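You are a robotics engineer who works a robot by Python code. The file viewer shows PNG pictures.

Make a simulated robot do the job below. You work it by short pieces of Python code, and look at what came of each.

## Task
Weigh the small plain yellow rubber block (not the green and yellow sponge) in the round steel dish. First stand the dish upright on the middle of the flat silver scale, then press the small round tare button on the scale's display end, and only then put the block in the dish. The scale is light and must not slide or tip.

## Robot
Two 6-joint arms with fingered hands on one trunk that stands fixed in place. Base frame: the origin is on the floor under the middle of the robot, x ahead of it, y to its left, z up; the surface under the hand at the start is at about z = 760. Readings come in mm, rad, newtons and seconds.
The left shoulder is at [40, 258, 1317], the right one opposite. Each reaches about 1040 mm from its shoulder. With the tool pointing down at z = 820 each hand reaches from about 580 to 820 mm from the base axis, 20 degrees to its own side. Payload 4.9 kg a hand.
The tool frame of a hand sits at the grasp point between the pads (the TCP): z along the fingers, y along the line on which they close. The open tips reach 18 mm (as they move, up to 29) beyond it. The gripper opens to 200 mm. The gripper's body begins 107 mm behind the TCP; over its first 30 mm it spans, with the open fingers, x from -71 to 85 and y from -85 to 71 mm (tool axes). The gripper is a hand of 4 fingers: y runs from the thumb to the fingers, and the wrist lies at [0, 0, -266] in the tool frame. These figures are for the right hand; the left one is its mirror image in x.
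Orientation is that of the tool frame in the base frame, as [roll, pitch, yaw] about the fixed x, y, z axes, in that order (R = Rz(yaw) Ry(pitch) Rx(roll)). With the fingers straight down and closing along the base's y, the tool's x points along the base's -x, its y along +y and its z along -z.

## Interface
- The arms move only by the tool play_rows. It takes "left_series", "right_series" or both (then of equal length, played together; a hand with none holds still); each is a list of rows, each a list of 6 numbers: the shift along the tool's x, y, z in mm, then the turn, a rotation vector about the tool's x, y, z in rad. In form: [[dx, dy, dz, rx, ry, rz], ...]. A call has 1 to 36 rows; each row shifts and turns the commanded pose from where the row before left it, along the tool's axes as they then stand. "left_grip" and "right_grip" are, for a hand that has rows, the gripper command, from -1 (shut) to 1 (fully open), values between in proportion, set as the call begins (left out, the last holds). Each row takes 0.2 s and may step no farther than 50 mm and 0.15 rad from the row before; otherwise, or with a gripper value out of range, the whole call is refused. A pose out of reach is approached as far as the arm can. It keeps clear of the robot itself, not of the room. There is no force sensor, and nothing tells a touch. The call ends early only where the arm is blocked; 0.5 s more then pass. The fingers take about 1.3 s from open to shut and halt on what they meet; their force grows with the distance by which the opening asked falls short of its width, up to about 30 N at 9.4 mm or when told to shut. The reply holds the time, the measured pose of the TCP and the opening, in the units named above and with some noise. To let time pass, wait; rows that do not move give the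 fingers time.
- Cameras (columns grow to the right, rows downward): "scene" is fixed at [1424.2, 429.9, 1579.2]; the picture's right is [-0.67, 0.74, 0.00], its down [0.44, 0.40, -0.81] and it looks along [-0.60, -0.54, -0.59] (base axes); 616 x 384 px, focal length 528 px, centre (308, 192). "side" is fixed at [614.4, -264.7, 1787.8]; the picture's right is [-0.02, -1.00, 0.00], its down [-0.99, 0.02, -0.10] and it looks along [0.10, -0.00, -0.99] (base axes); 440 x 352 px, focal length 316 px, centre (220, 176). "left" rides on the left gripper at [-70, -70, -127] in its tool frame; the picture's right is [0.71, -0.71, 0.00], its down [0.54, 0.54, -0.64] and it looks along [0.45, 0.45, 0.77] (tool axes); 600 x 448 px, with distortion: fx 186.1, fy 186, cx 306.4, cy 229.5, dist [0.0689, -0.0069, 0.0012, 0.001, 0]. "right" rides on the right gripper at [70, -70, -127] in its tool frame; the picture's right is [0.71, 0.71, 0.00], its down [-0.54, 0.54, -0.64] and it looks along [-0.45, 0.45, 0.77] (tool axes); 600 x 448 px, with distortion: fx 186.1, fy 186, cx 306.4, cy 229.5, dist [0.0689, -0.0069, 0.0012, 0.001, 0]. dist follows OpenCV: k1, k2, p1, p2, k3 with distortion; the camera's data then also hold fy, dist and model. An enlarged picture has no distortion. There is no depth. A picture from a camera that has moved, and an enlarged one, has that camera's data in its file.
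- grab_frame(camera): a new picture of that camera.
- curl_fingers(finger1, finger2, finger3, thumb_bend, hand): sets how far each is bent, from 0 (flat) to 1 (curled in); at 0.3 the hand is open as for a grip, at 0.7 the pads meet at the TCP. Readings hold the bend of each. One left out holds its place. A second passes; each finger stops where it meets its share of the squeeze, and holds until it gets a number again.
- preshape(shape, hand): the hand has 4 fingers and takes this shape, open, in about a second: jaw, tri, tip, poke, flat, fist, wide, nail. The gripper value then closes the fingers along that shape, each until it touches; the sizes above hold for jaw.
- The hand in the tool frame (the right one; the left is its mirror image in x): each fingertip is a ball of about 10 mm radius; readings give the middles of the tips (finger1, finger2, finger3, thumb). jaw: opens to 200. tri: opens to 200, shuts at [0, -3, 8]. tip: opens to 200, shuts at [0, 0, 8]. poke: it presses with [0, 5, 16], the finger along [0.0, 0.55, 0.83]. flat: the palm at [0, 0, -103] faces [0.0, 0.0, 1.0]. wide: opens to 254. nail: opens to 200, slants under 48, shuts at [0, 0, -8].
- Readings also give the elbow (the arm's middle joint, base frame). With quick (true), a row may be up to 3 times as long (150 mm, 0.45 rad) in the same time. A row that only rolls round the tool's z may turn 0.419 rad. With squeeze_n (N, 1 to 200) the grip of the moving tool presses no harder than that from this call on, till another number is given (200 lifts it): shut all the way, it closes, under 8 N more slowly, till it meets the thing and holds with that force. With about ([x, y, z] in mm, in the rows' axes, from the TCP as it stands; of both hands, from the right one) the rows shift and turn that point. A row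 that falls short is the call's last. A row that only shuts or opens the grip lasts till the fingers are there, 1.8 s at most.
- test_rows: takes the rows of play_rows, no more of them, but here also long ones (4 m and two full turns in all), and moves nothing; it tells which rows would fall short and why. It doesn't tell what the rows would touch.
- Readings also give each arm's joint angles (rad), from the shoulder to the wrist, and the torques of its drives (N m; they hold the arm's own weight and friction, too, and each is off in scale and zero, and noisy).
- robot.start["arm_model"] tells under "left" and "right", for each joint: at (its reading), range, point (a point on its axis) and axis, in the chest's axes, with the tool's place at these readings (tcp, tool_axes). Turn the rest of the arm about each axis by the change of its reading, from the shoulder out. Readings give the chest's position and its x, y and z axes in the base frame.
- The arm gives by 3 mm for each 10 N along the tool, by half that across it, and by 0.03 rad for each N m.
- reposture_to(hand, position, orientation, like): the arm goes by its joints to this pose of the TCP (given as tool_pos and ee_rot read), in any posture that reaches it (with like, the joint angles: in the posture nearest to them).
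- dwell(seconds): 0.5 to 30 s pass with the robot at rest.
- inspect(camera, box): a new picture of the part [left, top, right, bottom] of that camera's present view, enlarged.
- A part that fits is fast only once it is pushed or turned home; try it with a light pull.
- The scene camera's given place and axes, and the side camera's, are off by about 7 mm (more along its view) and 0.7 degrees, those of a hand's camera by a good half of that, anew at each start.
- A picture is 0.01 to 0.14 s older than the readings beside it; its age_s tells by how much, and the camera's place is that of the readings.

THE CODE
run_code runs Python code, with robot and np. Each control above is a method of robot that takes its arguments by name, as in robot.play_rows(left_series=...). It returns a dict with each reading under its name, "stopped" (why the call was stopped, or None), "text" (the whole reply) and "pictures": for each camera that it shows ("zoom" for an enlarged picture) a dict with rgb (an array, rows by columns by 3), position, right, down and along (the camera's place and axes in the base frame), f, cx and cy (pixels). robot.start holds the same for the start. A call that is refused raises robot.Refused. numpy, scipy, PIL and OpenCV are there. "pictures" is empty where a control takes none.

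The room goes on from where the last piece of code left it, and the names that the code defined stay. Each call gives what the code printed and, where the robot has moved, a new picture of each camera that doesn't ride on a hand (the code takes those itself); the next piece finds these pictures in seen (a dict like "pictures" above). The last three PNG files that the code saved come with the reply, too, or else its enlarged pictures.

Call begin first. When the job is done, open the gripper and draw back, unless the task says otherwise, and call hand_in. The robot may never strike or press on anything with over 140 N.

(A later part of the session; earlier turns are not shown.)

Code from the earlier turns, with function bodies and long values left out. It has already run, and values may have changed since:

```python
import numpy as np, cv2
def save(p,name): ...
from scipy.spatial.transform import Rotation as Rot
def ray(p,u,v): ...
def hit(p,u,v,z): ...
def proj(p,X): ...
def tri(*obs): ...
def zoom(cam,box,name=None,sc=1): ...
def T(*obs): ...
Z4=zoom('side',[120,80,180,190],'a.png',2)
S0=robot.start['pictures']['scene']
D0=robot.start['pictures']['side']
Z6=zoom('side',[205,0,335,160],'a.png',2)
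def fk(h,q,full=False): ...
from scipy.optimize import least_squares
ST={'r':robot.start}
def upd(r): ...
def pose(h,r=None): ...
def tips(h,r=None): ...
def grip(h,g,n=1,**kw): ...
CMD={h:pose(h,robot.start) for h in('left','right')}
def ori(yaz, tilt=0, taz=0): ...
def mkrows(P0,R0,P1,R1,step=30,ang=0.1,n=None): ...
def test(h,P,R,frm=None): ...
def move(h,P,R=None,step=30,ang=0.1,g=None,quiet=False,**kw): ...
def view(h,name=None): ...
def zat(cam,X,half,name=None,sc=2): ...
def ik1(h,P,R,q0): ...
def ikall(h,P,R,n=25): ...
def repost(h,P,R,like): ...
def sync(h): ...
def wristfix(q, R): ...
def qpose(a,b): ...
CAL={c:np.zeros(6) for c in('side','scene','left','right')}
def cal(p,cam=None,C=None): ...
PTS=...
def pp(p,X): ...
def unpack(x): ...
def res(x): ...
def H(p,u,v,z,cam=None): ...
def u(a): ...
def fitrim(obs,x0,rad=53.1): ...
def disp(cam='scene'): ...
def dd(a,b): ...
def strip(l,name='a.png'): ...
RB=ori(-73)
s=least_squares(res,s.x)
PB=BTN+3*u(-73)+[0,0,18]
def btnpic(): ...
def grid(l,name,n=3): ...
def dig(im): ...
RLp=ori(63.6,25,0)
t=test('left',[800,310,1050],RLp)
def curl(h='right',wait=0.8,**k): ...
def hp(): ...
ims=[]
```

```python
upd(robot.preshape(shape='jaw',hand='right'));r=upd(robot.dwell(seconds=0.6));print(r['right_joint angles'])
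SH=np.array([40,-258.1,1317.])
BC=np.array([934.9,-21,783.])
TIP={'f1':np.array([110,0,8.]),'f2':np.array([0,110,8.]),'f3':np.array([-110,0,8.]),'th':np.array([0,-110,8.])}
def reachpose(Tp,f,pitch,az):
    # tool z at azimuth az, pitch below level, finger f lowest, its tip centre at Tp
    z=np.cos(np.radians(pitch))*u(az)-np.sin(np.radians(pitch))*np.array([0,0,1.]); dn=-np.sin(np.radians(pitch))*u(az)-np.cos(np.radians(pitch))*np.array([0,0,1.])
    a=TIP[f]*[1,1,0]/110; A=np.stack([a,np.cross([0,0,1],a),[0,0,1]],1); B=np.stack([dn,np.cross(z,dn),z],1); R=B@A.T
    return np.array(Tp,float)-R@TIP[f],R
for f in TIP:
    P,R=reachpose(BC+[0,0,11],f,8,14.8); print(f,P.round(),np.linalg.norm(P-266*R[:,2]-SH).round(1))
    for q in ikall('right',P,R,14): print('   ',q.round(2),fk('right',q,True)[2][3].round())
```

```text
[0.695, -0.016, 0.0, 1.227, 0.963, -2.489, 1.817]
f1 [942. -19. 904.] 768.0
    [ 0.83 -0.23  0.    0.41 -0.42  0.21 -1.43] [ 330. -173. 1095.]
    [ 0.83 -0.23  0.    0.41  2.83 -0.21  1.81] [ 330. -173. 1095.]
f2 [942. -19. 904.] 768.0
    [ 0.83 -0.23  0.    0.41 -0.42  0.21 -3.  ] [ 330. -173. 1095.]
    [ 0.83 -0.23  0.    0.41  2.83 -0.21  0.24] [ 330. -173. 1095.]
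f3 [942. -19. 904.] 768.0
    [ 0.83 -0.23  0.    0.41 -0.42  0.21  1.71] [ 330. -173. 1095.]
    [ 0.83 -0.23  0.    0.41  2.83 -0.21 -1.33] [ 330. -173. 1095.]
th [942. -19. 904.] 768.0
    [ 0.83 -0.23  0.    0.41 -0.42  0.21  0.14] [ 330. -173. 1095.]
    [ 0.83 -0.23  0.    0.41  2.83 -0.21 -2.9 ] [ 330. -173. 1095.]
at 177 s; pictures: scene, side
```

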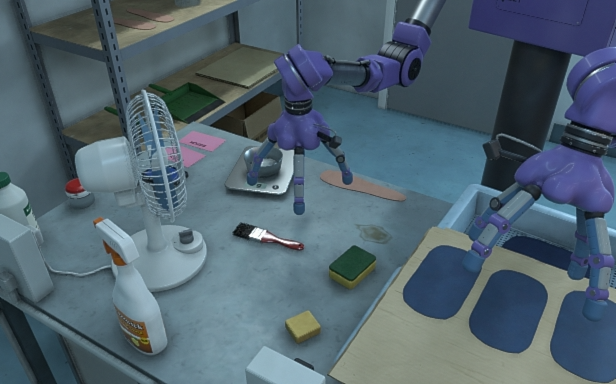

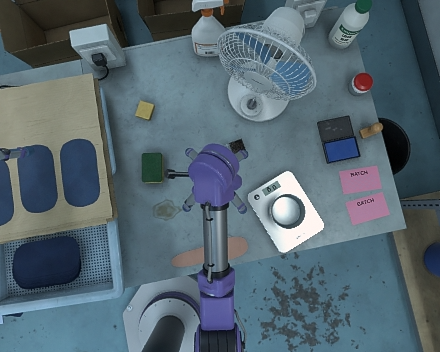

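```python
def reachR(Tp,f,psi):
    e=np.array(Tp)-SH;e/=np.linalg.norm(e)
    az=np.degrees(np.arctan2(e[1],e[0]));pit=np.degrees(-np.arcsin(e[2]))-np.degrees(np.arctan2(110,274))
    _,R=reachpose(Tp,f,pit,az); return Rot.from_rotvec(e*np.radians(psi)).as_matrix()@R
def follow(h,poses,q,n=6,show=True):
    out=[]
    for (P0,R0),(P1,R1) in zip(poses[:-1],poses[1:]):
        rv=Rot.from_matrix(R0.T@R1).as_rotvec()
        for s_ in np.linspace(0,1,n+1)[1:]:
            P=P0+(P1-P0)*s_;R=R0@Rot.from_rotvec(rv*s_).as_matrix()
            q,e,a=ik1(h,P,R,q); out.append(q)
            if show: print(P.round(),q.round(2),round(e,1),round(a,3))
        if show: print()
    return out
T0=BC+[-1,0,11]
RD=reachR(T0,'f3',30)
print({k:(T0+RD@(v-TIP['f3'])).round() for k,v in TIP.items()},'cam',(T0+RD@(np.array([70,-70,-127])-TIP['f3'])).round())
tp=lambda Tp:(np.array(Tp,float)-RD@TIP['f3'],RD)
follow('right',[CMD['right'],tp([800,-110,860]),tp([880,-55,830]),tp(T0+[0,0,12]),tp(T0),tp([835,-115,794])],np.array(ST['r']['right_joint angles']),5);
```

```text
{'f1': array([ 975., -116.,  988.]), 'f2': array([ 953., -167.,  843.]), 'f3': array([934., -21., 794.]), 'th': array([956.,  31., 939.])} cam [ 836.  -45. 1007.]
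[ 715. -232.  904.] [ 0.58  0.03  0.    1.41  0.93 -2.17  1.82] 0.0 0.0
[ 739. -213.  917.] [ 0.46  0.04  0.    1.56  0.84 -1.79  1.82] 0.0 0.0
[ 764. -195.  931.] [ 0.34  0.01  0.    1.64  0.67 -1.37  1.82] 0.0 0.0
[ 788. -176.  945.] [ 0.25 -0.08  0.    1.63  0.44 -0.91  1.83] 0.0 0.0
[ 813. -158.  959.] [ 0.23 -0.19  0.    1.52  0.08 -0.41  1.97] 0.0 0.0

[ 829. -147.  953.] [ 0.27 -0.21  0.    1.44  0.03 -0.37  1.99] 0.0 0.0
[ 845. -136.  947.] [ 0.32 -0.21  0.    1.36 -0.04 -0.33  2.03] 0.0 0.0
[ 861. -125.  941.] [ 0.37 -0.22  0.    1.27 -0.12 -0.29  2.09] 0.0 0.0
[ 877. -114.  935.] [ 0.42 -0.23  0.    1.17 -0.23 -0.25  2.18] 0.0 0.0
[ 893. -103.  929.] [ 0.48 -0.23  0.    1.07 -0.4  -0.2   2.33] 0.0 0.0

[904. -96. 924.] [ 0.53 -0.23  0.    0.99 -0.57 -0.17  2.49] 0.0 0.0
[914. -89. 919.] [ 0.57 -0.24  0.    0.9  -0.83 -0.14  2.75] 0.0 0.0
[925. -82. 914.] [ 0.62 -0.24  0.    0.82 -1.09 -0.13  3.  ] 1.3 0.006
[936. -76. 909.] [ 0.66 -0.23  0.    0.76 -1.08 -0.12  3.  ] 5.9 0.026
[947. -69. 905.] [ 0.7  -0.23  0.    0.7  -1.08 -0.12  3.  ] 11.2 0.045

[947. -69. 902.] [ 0.7  -0.23  0.    0.7  -1.08 -0.12  3.  ] 11.9 0.048
[947. -69. 900.] [ 0.7  -0.23  0.    0.69 -1.08 -0.11  3.  ] 12.6 0.05
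[947. -69. 897.] [ 0.7  -0.23  0.    0.69 -1.08 -0.11  3.  ] 13.2 0.053
[947. -69. 895.] [ 0.7  -0.23  0.    0.69 -1.08 -0.11  3.  ] 13.9 0.055
[947. -69. 893.] [ 0.7  -0.23  0.    0.69 -1.08 -0.11  3.  ] 14.6 0.058

[927. -88. 893.] [ 0.63 -0.22  0.    0.78 -1.09 -0.1   3.  ] 6.3 0.029
[ 907. -106.  893.] [ 0.55 -0.21  0.    0.87 -1.09 -0.09  3.  ] 0.1 0.0
[ 887. -125.  893.] [ 0.47 -0.19  0.    1.01 -0.46 -0.11  2.38] 0.0 0.0
[ 868. -144.  893.] [ 0.4  -0.17  0.    1.12 -0.14 -0.15  2.09] 0.0 0.0
[ 848. -163.  893.] [ 0.33 -0.14  0.    1.22  0.03 -0.19  1.95] 0.0 0.0
at 177 s; pictures: none, as the robot has not moved
```

```python
cD=cal(D0,'side');cS=cal(S0,'scene')
print('board edge',[hit(cD,a,b,846).round() for a,b in [(116,217),(104,140),(94,74)]])
print('tub edge',[hit(cD,a,b,835).round() for a,b in [(122,270),(113,160),(103,100)]])
print('sponge',[hit(cal(Z4),a/2,b/2,795).round() for a,b in [(388,468),(516,465),(519,655)]])
print('brush',[hit(cD,a,b,772).round() for a,b in [(193,162),(241,139),(245,150)]])
print('fan base',[hit(cal(Z6),a/2,b/2,775).round() for a,b in [(254,400),(390,535),(295,497)]])
for f in ('f3','f2'):
  for psi in (-25,):
    RD=reachR(T0,f,psi)
    print(f,psi,{k:(T0+RD@(v-TIP[f])).round() for k,v in TIP.items()},'cam',(T0+RD@(np.array([70,-70,-127])-TIP[f])).round())
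    tp=lambda Tp:(np.array(Tp,float)-RD@TIP[f],RD)
    follow('right',[CMD['right'],tp([800,-130,860]),tp([880,-55,830]),tp(T0+[0,0,12]),tp(T0),tp([835,-115,794])],np.array(ST['r']['right_joint angles']),4);
```

```text
board edge [array([590.,  48., 846.]), array([823.,  87., 846.]), array([1032.,  122.,  846.])]
tub edge [array([434.,  32., 835.]), array([763.,  63., 835.]), array([952.,  97., 835.])]
sponge [array([789., -15., 795.]), array([790., -79., 795.]), array([695., -81., 795.])]
brush [array([ 761., -176.,  772.]), array([ 834., -334.,  772.]), array([ 797., -346.,  772.])]
Traceback (most recent call last):
  File "code43", line 7, in <module>
    print('fan base',[hit(cal(Z6),a/2,b/2,775).round() for a,b in [(254,400),(390,535),(295,497)]])
                          ~~~^^^^
  File "code21", line 5, in cal
    C=C or CAL; x=C[cam or p['cam']]; q=dict(p)
                           ~^^^^^^^
KeyError: 'cam'
at 177 s; pictures: none, as the robot has not moved
```

```python
print('fan base',[hit(cal(Z6,'side'),a/2,b/2,775).round() for a,b in [(254,400),(390,535),(295,497)]])
for f in ('f3','f2'):
  for psi in (-25,):
    RD=reachR(T0,f,psi)
    print(f,psi,{k:(T0+RD@(v-TIP[f])).round() for k,v in TIP.items()},'cam',(T0+RD@(np.array([70,-70,-127])-TIP[f])).round())
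    tp=lambda Tp:(np.array(Tp,float)-RD@TIP[f],RD)
    follow('right',[CMD['right'],tp([800,-130,860]),tp([880,-55,830]),tp(T0+[0,0,12]),tp(T0),tp([835,-115,794])],np.array(ST['r']['right_joint angles']),4);
```

```text
fan base [array([ 996., -294.,  775.]), array([ 890., -393.,  775.]), array([ 921., -323.,  775.])]
f3 -25 {'f1': array([931.,  67., 995.]), 'f2': array([980., -67., 935.]), 'f3': array([934., -21., 794.]), 'th': array([885., 114., 854.])} cam [779.  55. 955.]
[ 715. -210.  908.] [ 0.54 -0.03  0.    1.49  0.82 -2.09  1.58] 0.0 0.0
[ 741. -169.  926.] [ 0.38 -0.06  0.    1.64  0.69 -1.64  1.33] 0.0 0.0
[ 766. -129.  944.] [ 0.27 -0.1   0.    1.66  0.65 -1.12  1.02] 0.0 0.0
[791. -89. 962.] [ 0.23 -0.15  0.    1.53  0.9  -0.62  0.47] 0.0 0.0

[811. -70. 955.] [ 0.28 -0.18  0.    1.43  0.89 -0.58  0.41] 0.0 0.0
[831. -51. 947.] [ 0.34 -0.2   0.    1.32  0.9  -0.52  0.35] 0.0 0.0
[851. -33. 940.] [ 0.41 -0.22  0.    1.2   0.93 -0.46  0.28] 0.0 0.0
[871. -14. 932.] [ 0.48 -0.23  0.    1.07  0.99 -0.4   0.17] 0.0 0.0

[885.  -5. 926.] [ 0.54 -0.24  0.    0.97  1.07 -0.35  0.06] 0.0 0.0
[898.   3. 920.] [ 0.6  -0.24  0.    0.85  1.21 -0.31 -0.1 ] 0.0 0.0
[912.  12. 914.] [ 0.68 -0.24  0.    0.71  1.44 -0.27 -0.34] 0.0 0.0
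[925.  20. 908.] [ 0.78 -0.24  0.    0.53  1.84 -0.26 -0.74] 0.0 0.0

[925.  20. 905.] [ 0.78 -0.23  0.    0.5   1.9  -0.26 -0.8 ] 0.0 0.0
[925.  20. 902.] [ 0.79 -0.23  0.    0.48  1.97 -0.27 -0.86] 0.0 0.0
[925.  20. 899.] [ 0.8  -0.23  0.    0.46  2.03 -0.27 -0.92] 0.0 0.0
[925.  20. 896.] [ 0.82 -0.23  0.    0.43  2.1  -0.28 -0.98] 0.0 0.0

[900.  -3. 896.] [ 0.63 -0.22  0.    0.75  1.5  -0.3  -0.39] 0.0 0.0
[876. -27. 896.] [ 0.51 -0.2   0.    0.94  1.28 -0.35 -0.13] 0.0 0.0
[851. -50. 896.] [ 0.41 -0.17  0.    1.1   1.19 -0.41  0.01] 0.0 0.0
[826. -74. 896.] [ 0.33 -0.14  0.    1.22  1.16 -0.46  0.09] 0.0 0.0

f2 -25 {'f1': array([980., -67., 935.]), 'f2': array([934., -21., 794.]), 'f3': array([885., 114., 854.]), 'th': array([931.,  67., 995.])} cam [ 840.  -60. 1007.]
[ 715. -210.  908.] [ 0.62  0.07  0.    1.34  1.16 -2.18  1.99] 0.0 0.0
[ 741. -169.  926.] [ 0.48  0.11  0.    1.47  1.18 -1.72  2.07] 0.0 0.0
[ 766. -129.  944.] [ 0.32  0.04  0.    1.56  1.06 -1.18  2.09] 0.0 0.0
[791. -89. 962.] [ 0.23 -0.15  0.    1.53  0.9  -0.62  2.04] 0.0 0.0

[811. -70. 955.] [ 0.28 -0.18  0.    1.43  0.89 -0.58  1.99] 0.0 0.0
[831. -51. 947.] [ 0.34 -0.2   0.    1.32  0.9  -0.52  1.92] 0.0 0.0
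[851. -33. 940.] [ 0.41 -0.22  0.    1.2   0.93 -0.46  1.85] 0.0 0.0
[871. -14. 932.] [ 0.48 -0.23  0.    1.07  0.99 -0.4   1.74] 0.0 0.0

[885.  -5. 926.] [ 0.54 -0.24  0.    0.97  1.07 -0.35  1.63] 0.0 0.0
[898.   3. 920.] [ 0.6  -0.24  0.    0.85  1.21 -0.31  1.48] 0.0 0.0
[912.  12. 914.] [ 0.68 -0.24  0.    0.71  1.44 -0.27  1.23] 0.0 0.0
[925.  20. 908.] [ 0.78 -0.24  0.    0.53  1.84 -0.26  0.83] 0.0 0.0

[925.  20. 905.] [ 0.78 -0.23  0.    0.5   1.9  -0.26  0.77] 0.0 0.0
[925.  20. 902.] [ 0.79 -0.23  0.    0.48  1.97 -0.27  0.71] 0.0 0.0
[925.  20. 899.] [ 0.8  -0.23  0.    0.46  2.03 -0.27  0.65] 0.0 0.0
[925.  20. 896.] [ 0.82 -0.23  0.    0.43  2.1  -0.28  0.59] 0.0 0.0

[900.  -3. 896.] [ 0.63 -0.22  0.    0.75  1.5  -0.29  1.18] 0.0 0.0
[876. -27. 896.] [ 0.51 -0.2   0.    0.94  1.28 -0.35  1.44] 0.0 0.0
[851. -50. 896.] [ 0.41 -0.17  0.    1.1   1.19 -0.41  1.58] 0.0 0.0
[826. -74. 896.] [ 0.33 -0.14  0.    1.22  1.16 -0.46  1.66] 0.0 0.0
at 177 s; pictures: none, as the robot has not moved
```

```python
RD=reachR(T0,'f2',-25)
tp=lambda Tp:(np.array(Tp,float)-RD@TIP['f2'],RD)
curl(finger3=0.6,wait=0.5); curl(finger3=0.6,wait=0.5)
print(test('right',*tp([800,-130,870])))
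move('right',*tp([800,-130,870]),step=20,ang=0.08)
move('right',*tp([880,-55,840]),step=12)
print(test('right',*tp(T0+[-8,-2,30])))
move('right',*tp(T0+[-8,-2,30]),step=6)
r=upd(robot.dwell(seconds=0.6));print(tips('right'))
G1=zat('scene',BC+[-20,0,30],80,'a.png',2); G2=zat('side',BC+[-40,0,30],70,'b.png',1); G3=zat('right',BC,70,'c.png',2)
```

```text
{'finger3': 0.6} [0.3, 0.3, 0.56, 0.32] [[110.4, -0.1, 7.9], [0.3, 109.2, 7.5], [-42.3, 0.5, 11.4], [0.3, -108.7, 7.6]]
{'finger3': 0.6} [0.3, 0.3, 0.6, 0.32] [[110.4, -0.1, 7.9], [0.3, 109.2, 7.5], [-35.7, 0.3, 8.0], [0.3, -108.7, 7.6]]
every row is in reach
right fingertips at the last pose, as now bent (base frame): [[846.0, -176.0, 1012.0], [800.0, -130.0, 872.0], [783.0, -57.0, 959.0], [797.0, -42.0, 1072.0]]
right [790.6 -91.  973.8] err [-0.7 -2.   1.8] 0.0056 q [0.229, -0.152, 0.0, 1.553, 0.86, -0.648, 2.086]
time: 186.7
left_tool_pos: [800.0, 309.9, 1048.0]
left_ee_rot: [2.938, 0.388, 2.641]
left_finger_gap: 199.8
left_shape: jaw
left_bend: [0.3, 0.3, 0.3, 0.3]
left_fingertips: [[-110.0, 0.1, 7.7], [-0.3, 109.2, 8.2], [109.5, 0.5, 7.8], [-0.3, -109.6, 8.8]]
left_joint angles: [0.845, 0.101, 0.0, 1.314, 0.834, -2.14, 1.826]
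left_joint torques: [27.38, 1.07, 1.36, 11.61, 0.7, 0.63, -0.34]
left_elbow: [338.3, 296.0, 1094.5]
right_tool_pos: [794.8, -85.8, 971.8]
right_ee_rot: [-1.75, -0.383, -1.085]
right_finger_gap: 140.0
right_shape: fingers
right_bend: [0.3, 0.3, 0.6, 0.32]
right_fingertips: [[110.4, -0.1, 7.9], [0.3, 109.2, 7.5], [-35.7, 0.3, 8.0], [0.3, -108.7, 7.6]]
right_joint angles: [0.237, -0.155, 0.0, 1.538, 0.86, -0.642, 2.075]
right_joint torques: [21.26, -7.01, 1.81, 13.7, 0.88, 1.13, 0.01]
right_elbow: [157.0, -199.1, 964.7]
right hand out of reach, approached as far as the arm can: row 1 (row 1: the arm would meet the robot's body; short by 7.0 mm and 0.0 rad)
right joints allow a turn about the tool's z of: [0.873, -5.061]
chest position: [-1.1, -0.3, 1316.6]
chest axes: [[1.0, 0.0, 0.0001], [0.0, 1.0, 0.0], [-0.0001, 0.0, 1.0]]
Traceback (most recent call last):
  File "code45", line 7, in <module>
    move('right',*tp([880,-55,840]),step=12)
    ~~~~^^^^^^^^^^^^^^^^^^^^^^^^^^^^^^^^^^^^
  File "code9", line 29, in move
    print(r['text']); CMD[h]=(Pm,Rm); raise RuntimeError('move fell short')
                                      ^^^^^^^^^^^^^^^^^^^^^^^^^^^^^^^^^^^^^
RuntimeError: move fell short
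at 187 s; pictures: scene, side
```

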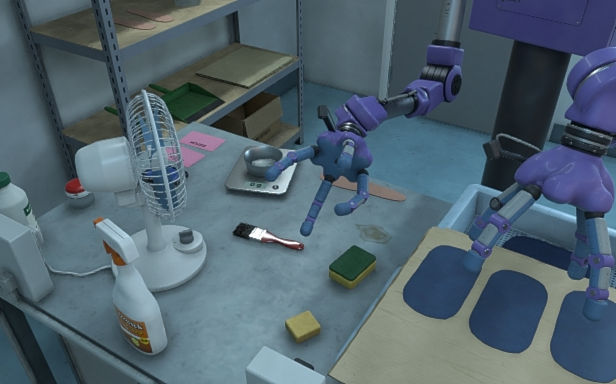

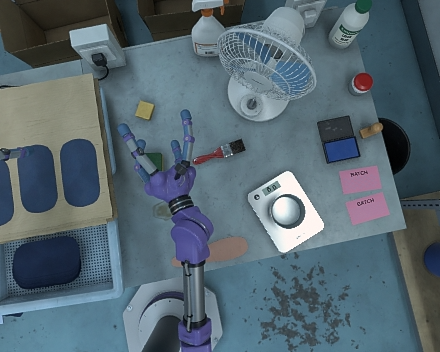

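```python
sync('right')
def testpath(h,poses,n=6):
    rows=[];P0,R0=CMD[h]
    for P,R in poses:
        rows+=mkrows(P0,R0,np.array(P,float),R,n=n);P0,R0=np.array(P,float),R
    return robot.test_rows(**{h+'_series':rows})['text'].split('\n')[0]
print(testpath('right',[tp([890,-115,850]),tp(T0+[-8,-2,30]),tp(T0),tp([835,-115,794])],8))
print(testpath('right',[tp([900,-115,850]),tp(T0+[0,0,20]),tp(T0),tp([890,-70,794]),tp([835,-135,794])],7))
```

```text
every row is in reach
every row is in reach
at 187 s; pictures: scene, side
```

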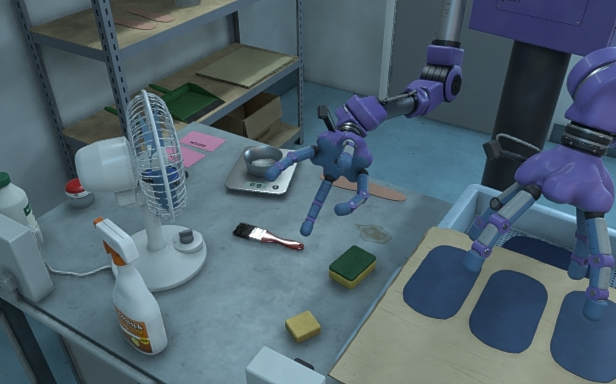

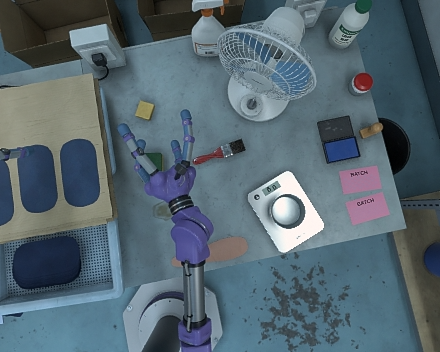

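```python
move('right',*tp([890,-115,850]),step=15)
move('right',*tp(T0+[-4,-1,25]),step=10)
r=upd(robot.dwell(seconds=0.6));print(tips('right'))
G1=zat('scene',BC+[-20,0,30],80,'a.png',2); G2=zat('side',BC+[-40,0,30],70,'b.png',1); G3=zat('right',BC,70,'c.png',2)
```

```text
right [879.3 -74.  952.3] err [-2.  -0.   0.3] 0.005 q [0.489, -0.136, 0.0, 1.134, 1.025, -0.492, 1.85]
right [920.8  20.2 921.9] err [-0.4  1.2  0.9] 0.0044 q [0.723, -0.243, 0.0, 0.654, 1.491, -0.257, 1.178]
[[ 975.9  -67.5  960.6]
 [ 929.   -20.6  820.4]
 [ 912.5   52.7  907. ]
 [ 926.4   66.4 1020.1]]
at 191 s; pictures: scene, side, a.png, b.png, c.png
```

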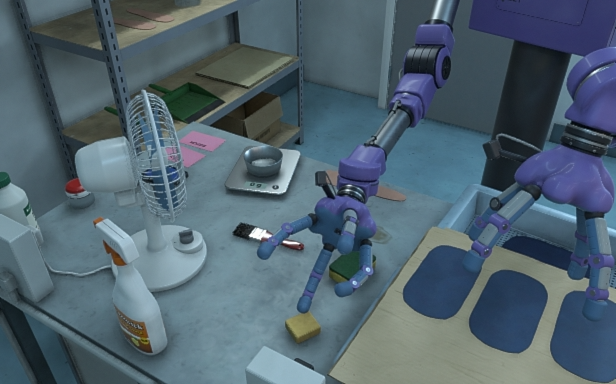

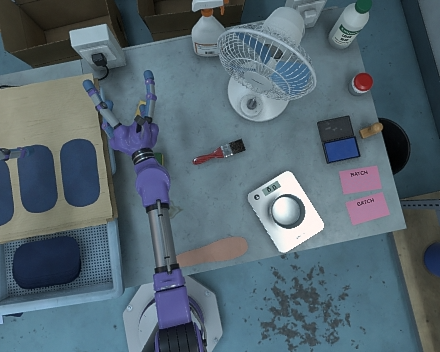

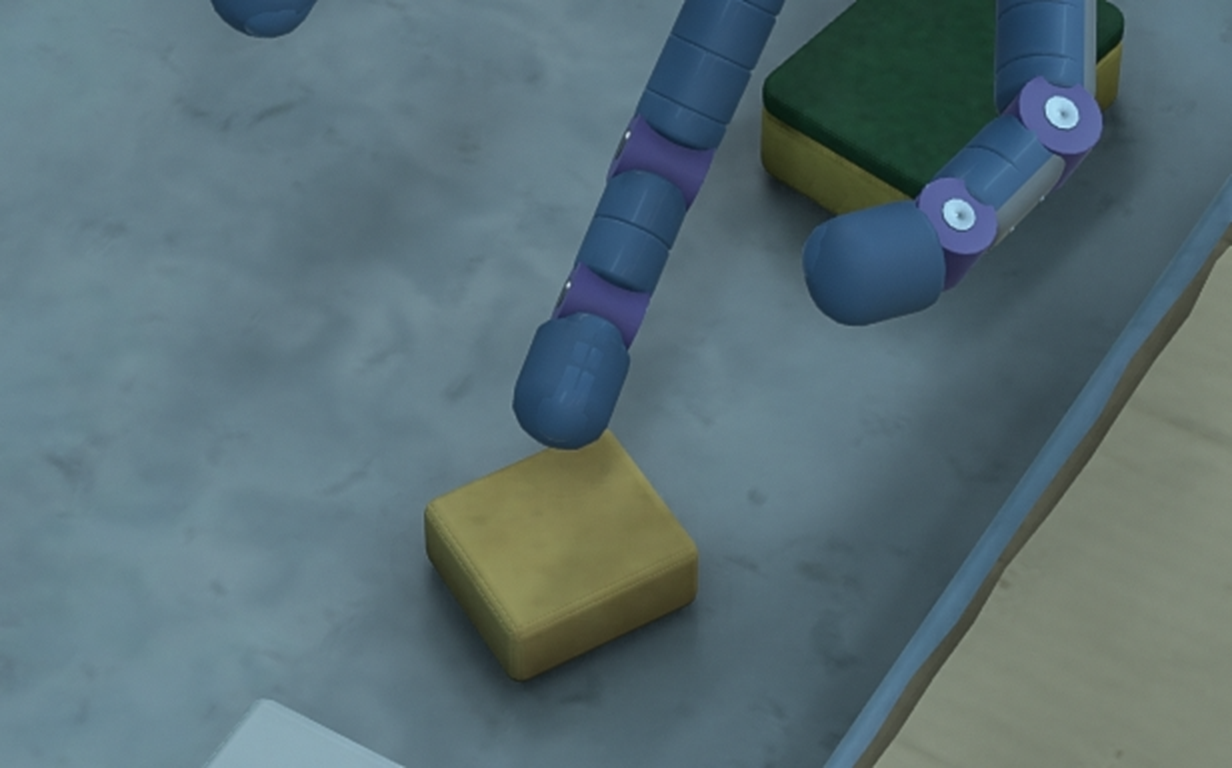

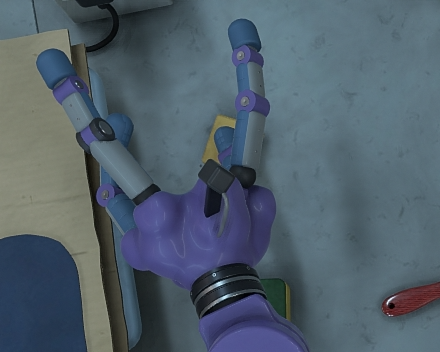

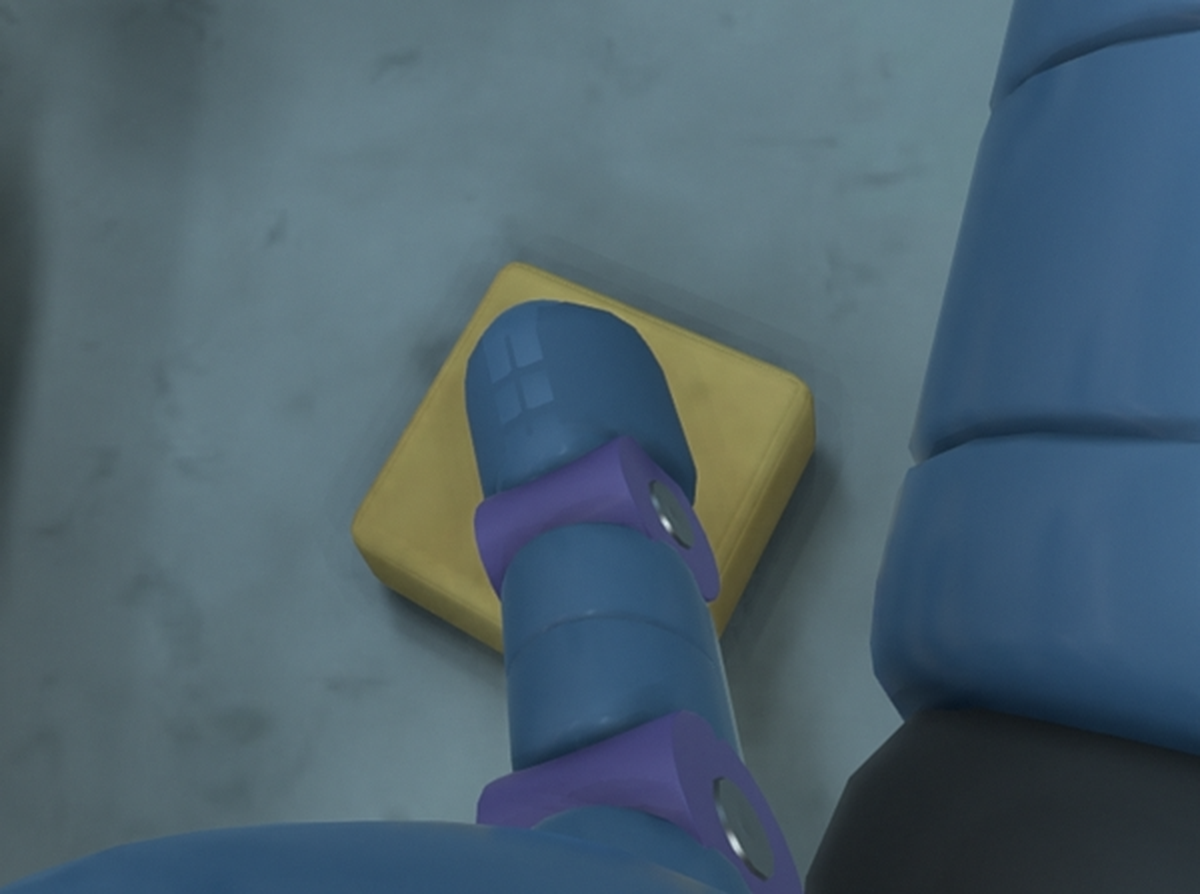

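```python
G3['cam']='right'
PTS['b1'].append((G3,515,266));PTS['b2'].append((G3,805,389));PTS['b4'].append((G3,357,528))
s=least_squares(res,s.x);C,X,d=unpack(s.x);CAL.update(C)
print('rms',np.sqrt(np.mean(s.fun**2)));print(X[-4:].round(1),X[-4:].mean(0),d.round(1))
P,R=tp(T0)
for k in ([-72,0,-48],[-54,0,-11],[-60,0,-103],[-55,55,-125],[55,55,-125]): print(k,(P+R@np.array(k)).round())
for dx in (0,2,4,5,6): print(dx,np.linalg.norm(tp(T0+dx*u(15)+[0,0,-2])[0]-266*RD[:,2]-SH).round(1),testpath('right',[tp(T0+dx*u(15)+[0,0,-2])]))
```

```text
rms 0.5432437448387133
[[966.1  -3.4 782.9]
 [951.8 -47.4 782.8]
 [903.1 -31.6 782.9]
 [917.2  12.6 782.9]] [934.53526982 -17.45668169 782.8505417 ] [ 803.5 -496.4  800.4   53.2  764.6   44.9  761.3   45.8]
[-72, 0, -48] [851.  60. 877.]
[-54, 0, -11] [892.  60. 878.]
[-60, 0, -103] [806.  28. 891.]
[-55, 55, -125] [789.  -7. 846.]
[55, 55, -125] [837. -98. 886.]
0 768.2 every row is in reach
2 769.9 every row is in reach
4 771.7 every row is in reach
5 772.5 every row is in reach
6 773.4 every row is in reach
at 191 s; pictures: scene, side
```

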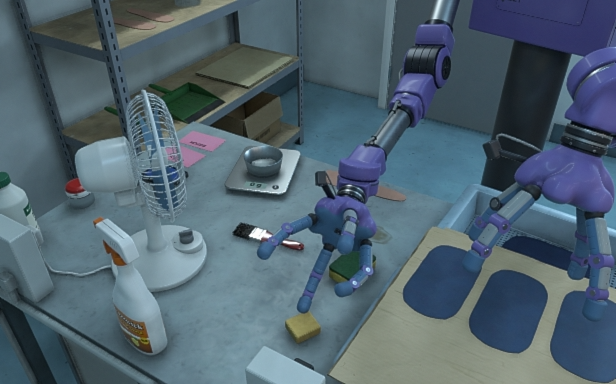

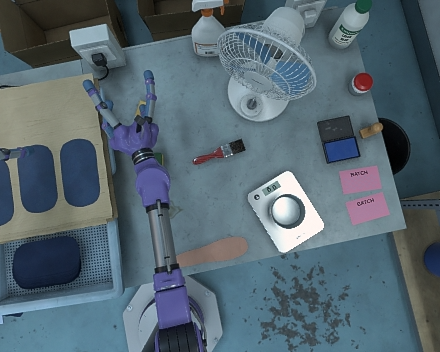

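```python
TB=np.array([935.5,-17.5,0])
move('right',*tp(TB+[0,0,803]),step=4)
ims=[]
def bp(Xc=None,half=50):
    z=zat('scene',np.array([925,-30,785.]) if Xc is None else Xc,half); ims.append(cv2.resize(np.asarray(z['rgb']).astype(np.uint8),(462,288)))
for z in (799,797,795,793,791):
    move('right',*tp(TB+[0,0,z]),quiet=True); r=upd(robot.dwell(seconds=0.5))
    print(z,tips('right')[1],r['right_fingertips'][1],r['right_joint torques'],r['right_joint angles'][3]);bp()
grid(ims,'a.png')
```

```text
right [927.1  23.1 906.9] err [ 0.3 -0.4  1.9] 0.0044 q [0.796, -0.237, 0.0, 0.487, 1.934, -0.26, 0.745]
799 [935.  -17.4 801.4] [0.3, 109.2, 7.5] [32.15, -8.41, 2.02, 12.42, 0.48, -0.71, 0.03] 0.456
797 [934.7 -17.7 800. ] [0.3, 109.2, 7.5] [31.56, -8.02, 2.07, 12.41, 0.51, -0.78, 0.05] 0.436
795 [934.  -17.9 797.4] [0.3, 109.2, 7.5] [32.13, -8.2, 1.97, 12.59, 0.52, -0.77, -0.05] 0.417
793 [934.8 -17.8 795.9] [0.3, 109.2, 7.5] [32.42, -8.02, 2.01, 12.41, 0.5, -0.79, -0.02] 0.396
791 [935.7 -17.5 793. ] [0.3, 109.2, 7.5] [32.02, -8.21, 2.13, 12.67, 0.53, -0.86, 0.05] 0.372
at 198 s; pictures: scene, side, a.png
```

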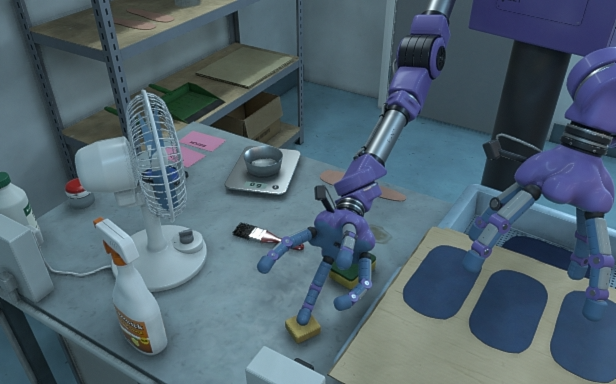

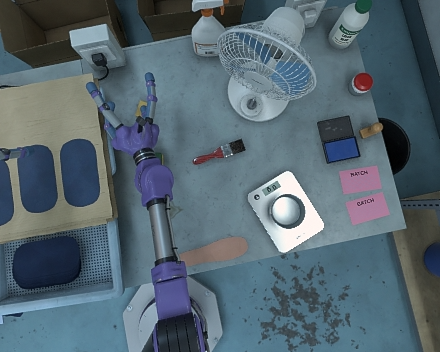

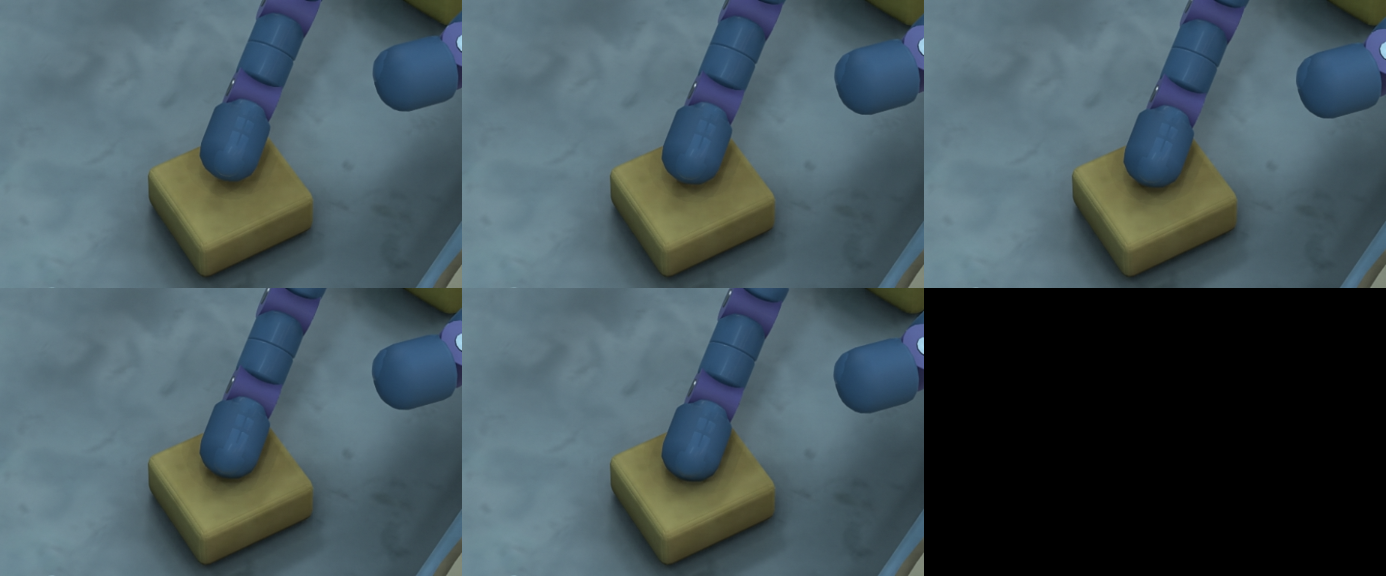

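```python
ims=[]
for z in (789,787,785,783):
    move('right',*tp(TB+[-(791-z)*0.3,0,z]),quiet=True); r=upd(robot.dwell(seconds=0.5))
    print(z,tips('right')[1],r['right_fingertips'][1],r['right_joint torques'],r['right_joint angles'][3]);bp()
    if r['right_joint torques'][0]<29.8: break
grid(ims,'a.png');ZP=z
```

```text
789 [936.  -16.9 791.4] [0.0, 108.1, 9.5] [30.55, -7.32, 2.07, 11.71, 0.6, -0.75, -0.01] 0.367
787 [933.8 -17.5 793.2] [0.7, 105.3, 8.6] [30.07, -8.6, 1.98, 10.63, 0.45, -0.49, 0.08] 0.353
785 [934.7 -18.4 792.7] [2.4, 105.0, 9.9] [28.29, -8.03, 1.65, 10.37, 0.56, -0.52, 0.15] 0.353
at 201 s; pictures: scene, side, a.png
```

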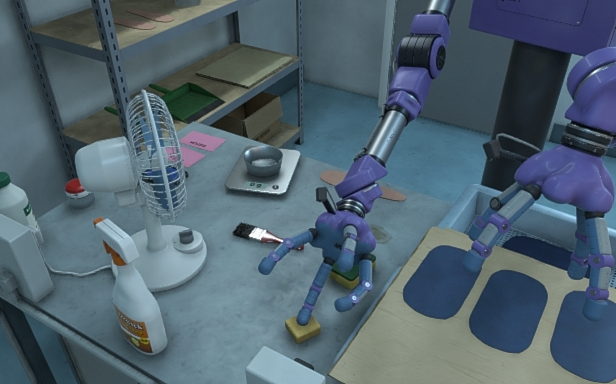

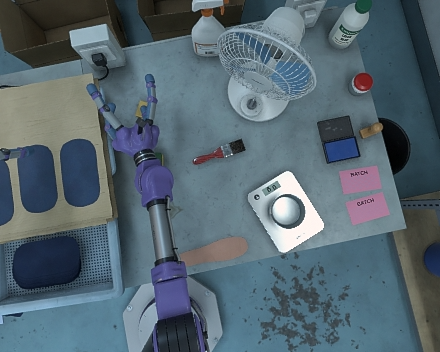

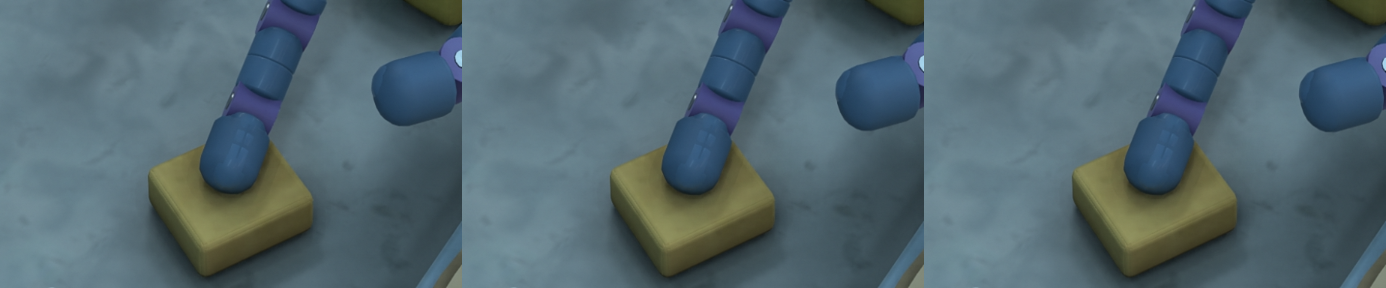

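```python
ims=[];TC=TB+[-1.8,0,785]
for k in (4,8,12):
    move('right',*tp(TC+k*u(210)),step=2,quiet=True); r=upd(robot.dwell(seconds=0.5))
    print(k,tips('right')[1],r['right_fingertips'][1],r['right_joint torques'],r['right_joint angles'][3]);bp()
grid(ims,'a.png')
```

```text
4 [932.1 -18.8 792. ] [2.4, 105.0, 9.9] [28.65, -7.67, 1.75, 10.59, 0.51, -0.3, 0.05] 0.422
8 [929.4 -18.6 792.5] [1.1, 103.8, 10.3] [28.36, -7.94, 2.1, 10.73, 0.55, -0.24, 0.05] 0.482
12 [924.6 -21.4 792.7] [1.1, 103.8, 10.3] [27.88, -8.14, 2.03, 10.68, 0.55, -0.15, 0.02] 0.534
at 205 s; pictures: scene, side, a.png
```

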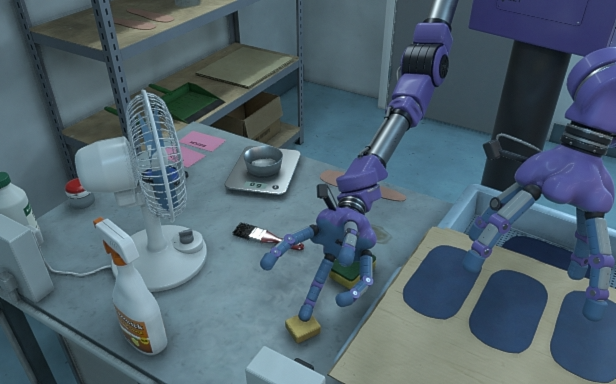

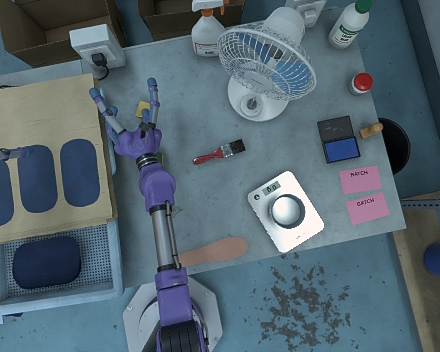

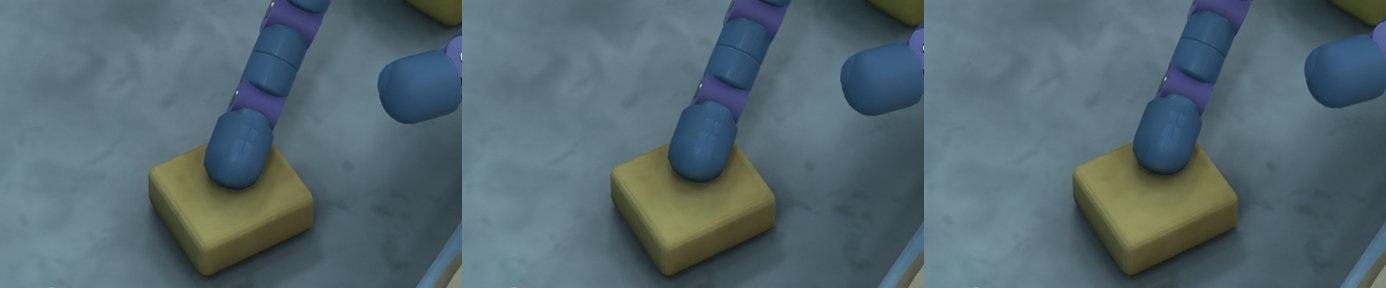

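```python
move('right',*tp(TC+12*u(210)+[0,0,25]),step=6)
r=upd(robot.dwell(seconds=0.5));print(r['right_fingertips'])
BCc=np.array([934.5,-17.5,0]);BA=-17.7
def bl(lon,lat,z): return BCc+lon*u(BA)+lat*u(BA+90)+[0,0,z]
TH=bl(-21,36,787);print(TH,np.linalg.norm(TH-SH))
RD=reachR(TH,'f2',-20)
P,R=tp(TH)
for k in ([-72,0,-48],[-54,0,-11],[-60,0,-103],[-50,50,-125],[-70,0,-125],[0,70,-125]):
    w=P+R@np.array(k); print(k,w.round(),'left of board edge by',round(w[1]-(48+0.167*(w[0]-590))),'above',round(w[2]-848))
print(np.linalg.norm(P-266*R[:,2]-SH),testpath('right',[tp(TH+[0,0,25]),tp(TH),tp(TH+40*u(220))]))
follow('right',[CMD['right'],tp(TH+[0,0,25]),tp(TH),tp(TH+40*u(220))],np.array(ST['r']['right_joint angles']),4);
```

```text
right [912.7  18.  912.8] err [-1.9  0.5  0.8] 0.0052 q [0.693, -0.241, 0.0, 0.681, 1.496, -0.264, 1.173]
[[110.4, -0.1, 7.9], [0.0, 109.2, 8.2], [-35.7, 0.3, 8.0], [0.3, -108.7, 7.6]]
[925.43929909  23.1805076  787.        ] 1069.5893961357067
[-72, 0, -48] [844.  97. 878.] left of board edge by 7 above 30
[-54, 0, -11] [885.  98. 878.] left of board edge by 0 above 30
[-60, 0, -103] [800.  64. 890.] left of board edge by -19 above 42
[-50, 50, -125] [785.  30. 849.] left of board edge by -51 above 1
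[-70, 0, -125] [776.  64. 891.] left of board edge by -15 above 43
[0, 70, -125] [807. -19. 845.] left of board edge by -103 above -3
774.3335748552449 right hand would fall short: row 18 (row 18: the arm would meet the robot's body; short by 6.0 mm and 0.0 rad; no clear posture reaches the last pose from here)
[916.  27. 913.] [ 0.72 -0.25  0.    0.63  1.59 -0.25  1.08] 0.0 0.0
[917.  37. 914.] [ 0.74 -0.26  0.    0.6   1.67 -0.24  1.02] 0.0 0.0
[918.  47. 916.] [ 0.76 -0.27  0.    0.56  1.76 -0.24  0.94] 0.0 0.0
[919.  57. 917.] [ 0.79 -0.28  0.    0.51  1.87 -0.23  0.84] 0.0 0.0

[919.  57. 911.] [ 0.8  -0.28  0.    0.46  2.02 -0.25  0.71] 0.0 0.0
[919.  57. 904.] [ 0.83 -0.27  0.    0.41  2.17 -0.26  0.56] 0.0 0.0
[919.  57. 898.] [ 0.86 -0.27  0.    0.33  2.34 -0.29  0.41] 0.0 0.0
[919.  57. 892.] [ 0.94 -0.27  0.    0.17  2.58 -0.36  0.23] 0.7 0.001

[911.  50. 892.] [ 1.01 -0.26  0.    0.03  2.71 -0.44  0.14] 4.9 0.006
[904.  44. 892.] [ 1.   -0.25  0.    0.03  2.71 -0.46  0.15] 12.0 0.014
[896.  37. 892.] [ 0.99 -0.24  0.    0.03  2.71 -0.49  0.17] 18.8 0.023
[888.  31. 892.] [ 0.98 -0.24  0.    0.03  2.71 -0.51  0.18] 25.5 0.033
at 207 s; pictures: scene, side
```

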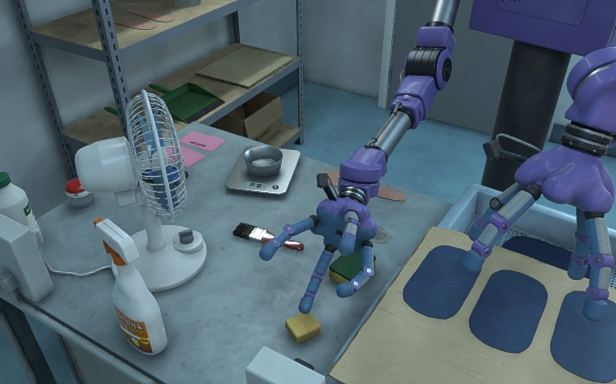

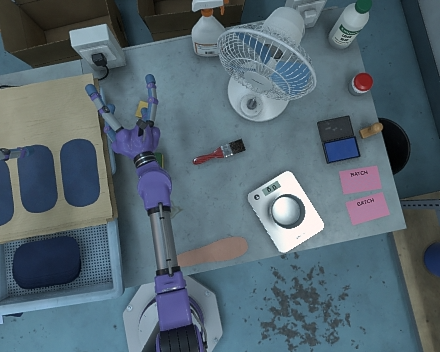

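```python
TH=bl(-21.5,33,787.5);print(TH,np.linalg.norm(TH-SH))
RD=reachR(TH,'f2',-20)
P,R=tp(TH);print(np.linalg.norm(P-266*R[:,2]-SH))
for az in (215,225,235):
    print(az,testpath('right',[tp(TH+[0,0,22]),tp(TH),tp(TH+30*u(az)),tp(TH+60*u(az))]))
```

```text
[924.05086916  20.47453969 787.5       ] 1067.4830038146265
772.2271825341647
215 right hand would fall short: row 19, 20, 21, 22, 23, 24 (row 19: the arm would meet the robot's body; short by 5.0 mm and 0.0 rad; no clear posture reaches the last pose from here; it does with the tool turned by [-0.087, 0.209, 0.122] rad about the base axes)
225 right hand would fall short: row 21, 22, 23, 24 (row 21: the arm would meet the robot's body; short by 5.0 mm and 0.0 rad; no clear posture reaches the last pose from here; it does with the tool turned by [-0.087, 0.209, 0.122] rad about the base axes)
235 every row is in reach
at 207 s; pictures: scene, side
```

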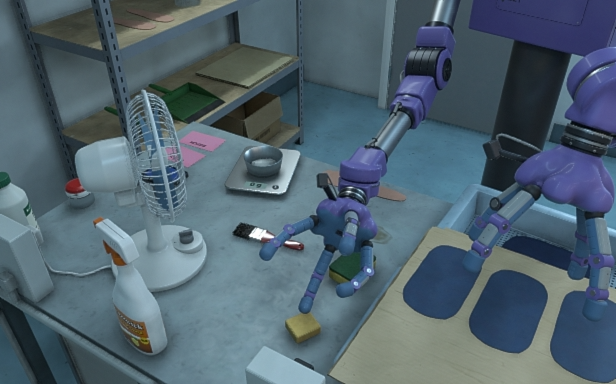

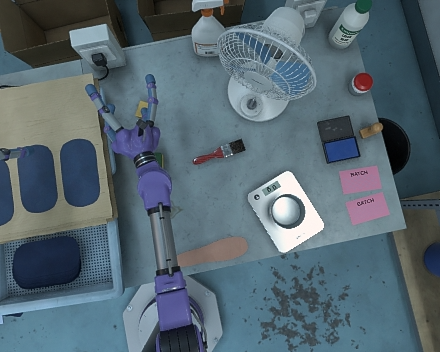

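```python
move('right',*tp(TH+[0,0,22]),step=8,ang=0.03)
move('right',*tp(TH+[0,0,8]),step=4)
move('right',*tp(TH),step=2)
r=upd(robot.dwell(seconds=0.6));print(tips('right')[1],r['right_fingertips'][1],r['right_joint torques'])
G1=zat('scene',BC+[-20,20,25],80,'a.png',2); G3=zat('right',BC+[0,10,0],70,'c.png',2)
```

```text
right [917.   52.7 915. ] err [-0.8 -1.4  0.6] 0.0058 q [0.766, -0.279, 0.0, 0.543, 1.84, -0.232, 0.869]
right [918.5  53.1 901.4] err [ 0.7 -1.   1. ] 0.0046 q [0.813, -0.274, 0.0, 0.426, 2.168, -0.26, 0.564]
right [916.4  53.8 894.7] err [-1.4 -0.3  2.3] 0.0046 q [0.85, -0.271, 0.0, 0.339, 2.356, -0.293, 0.396]
[922.9  20.4 790.3] [0.0, 109.2, 8.2] [31.51, -8.88, 2.05, 12.25, 0.52, -1.07, -0.02]
at 211 s; pictures: scene, side, a.png, c.png
```

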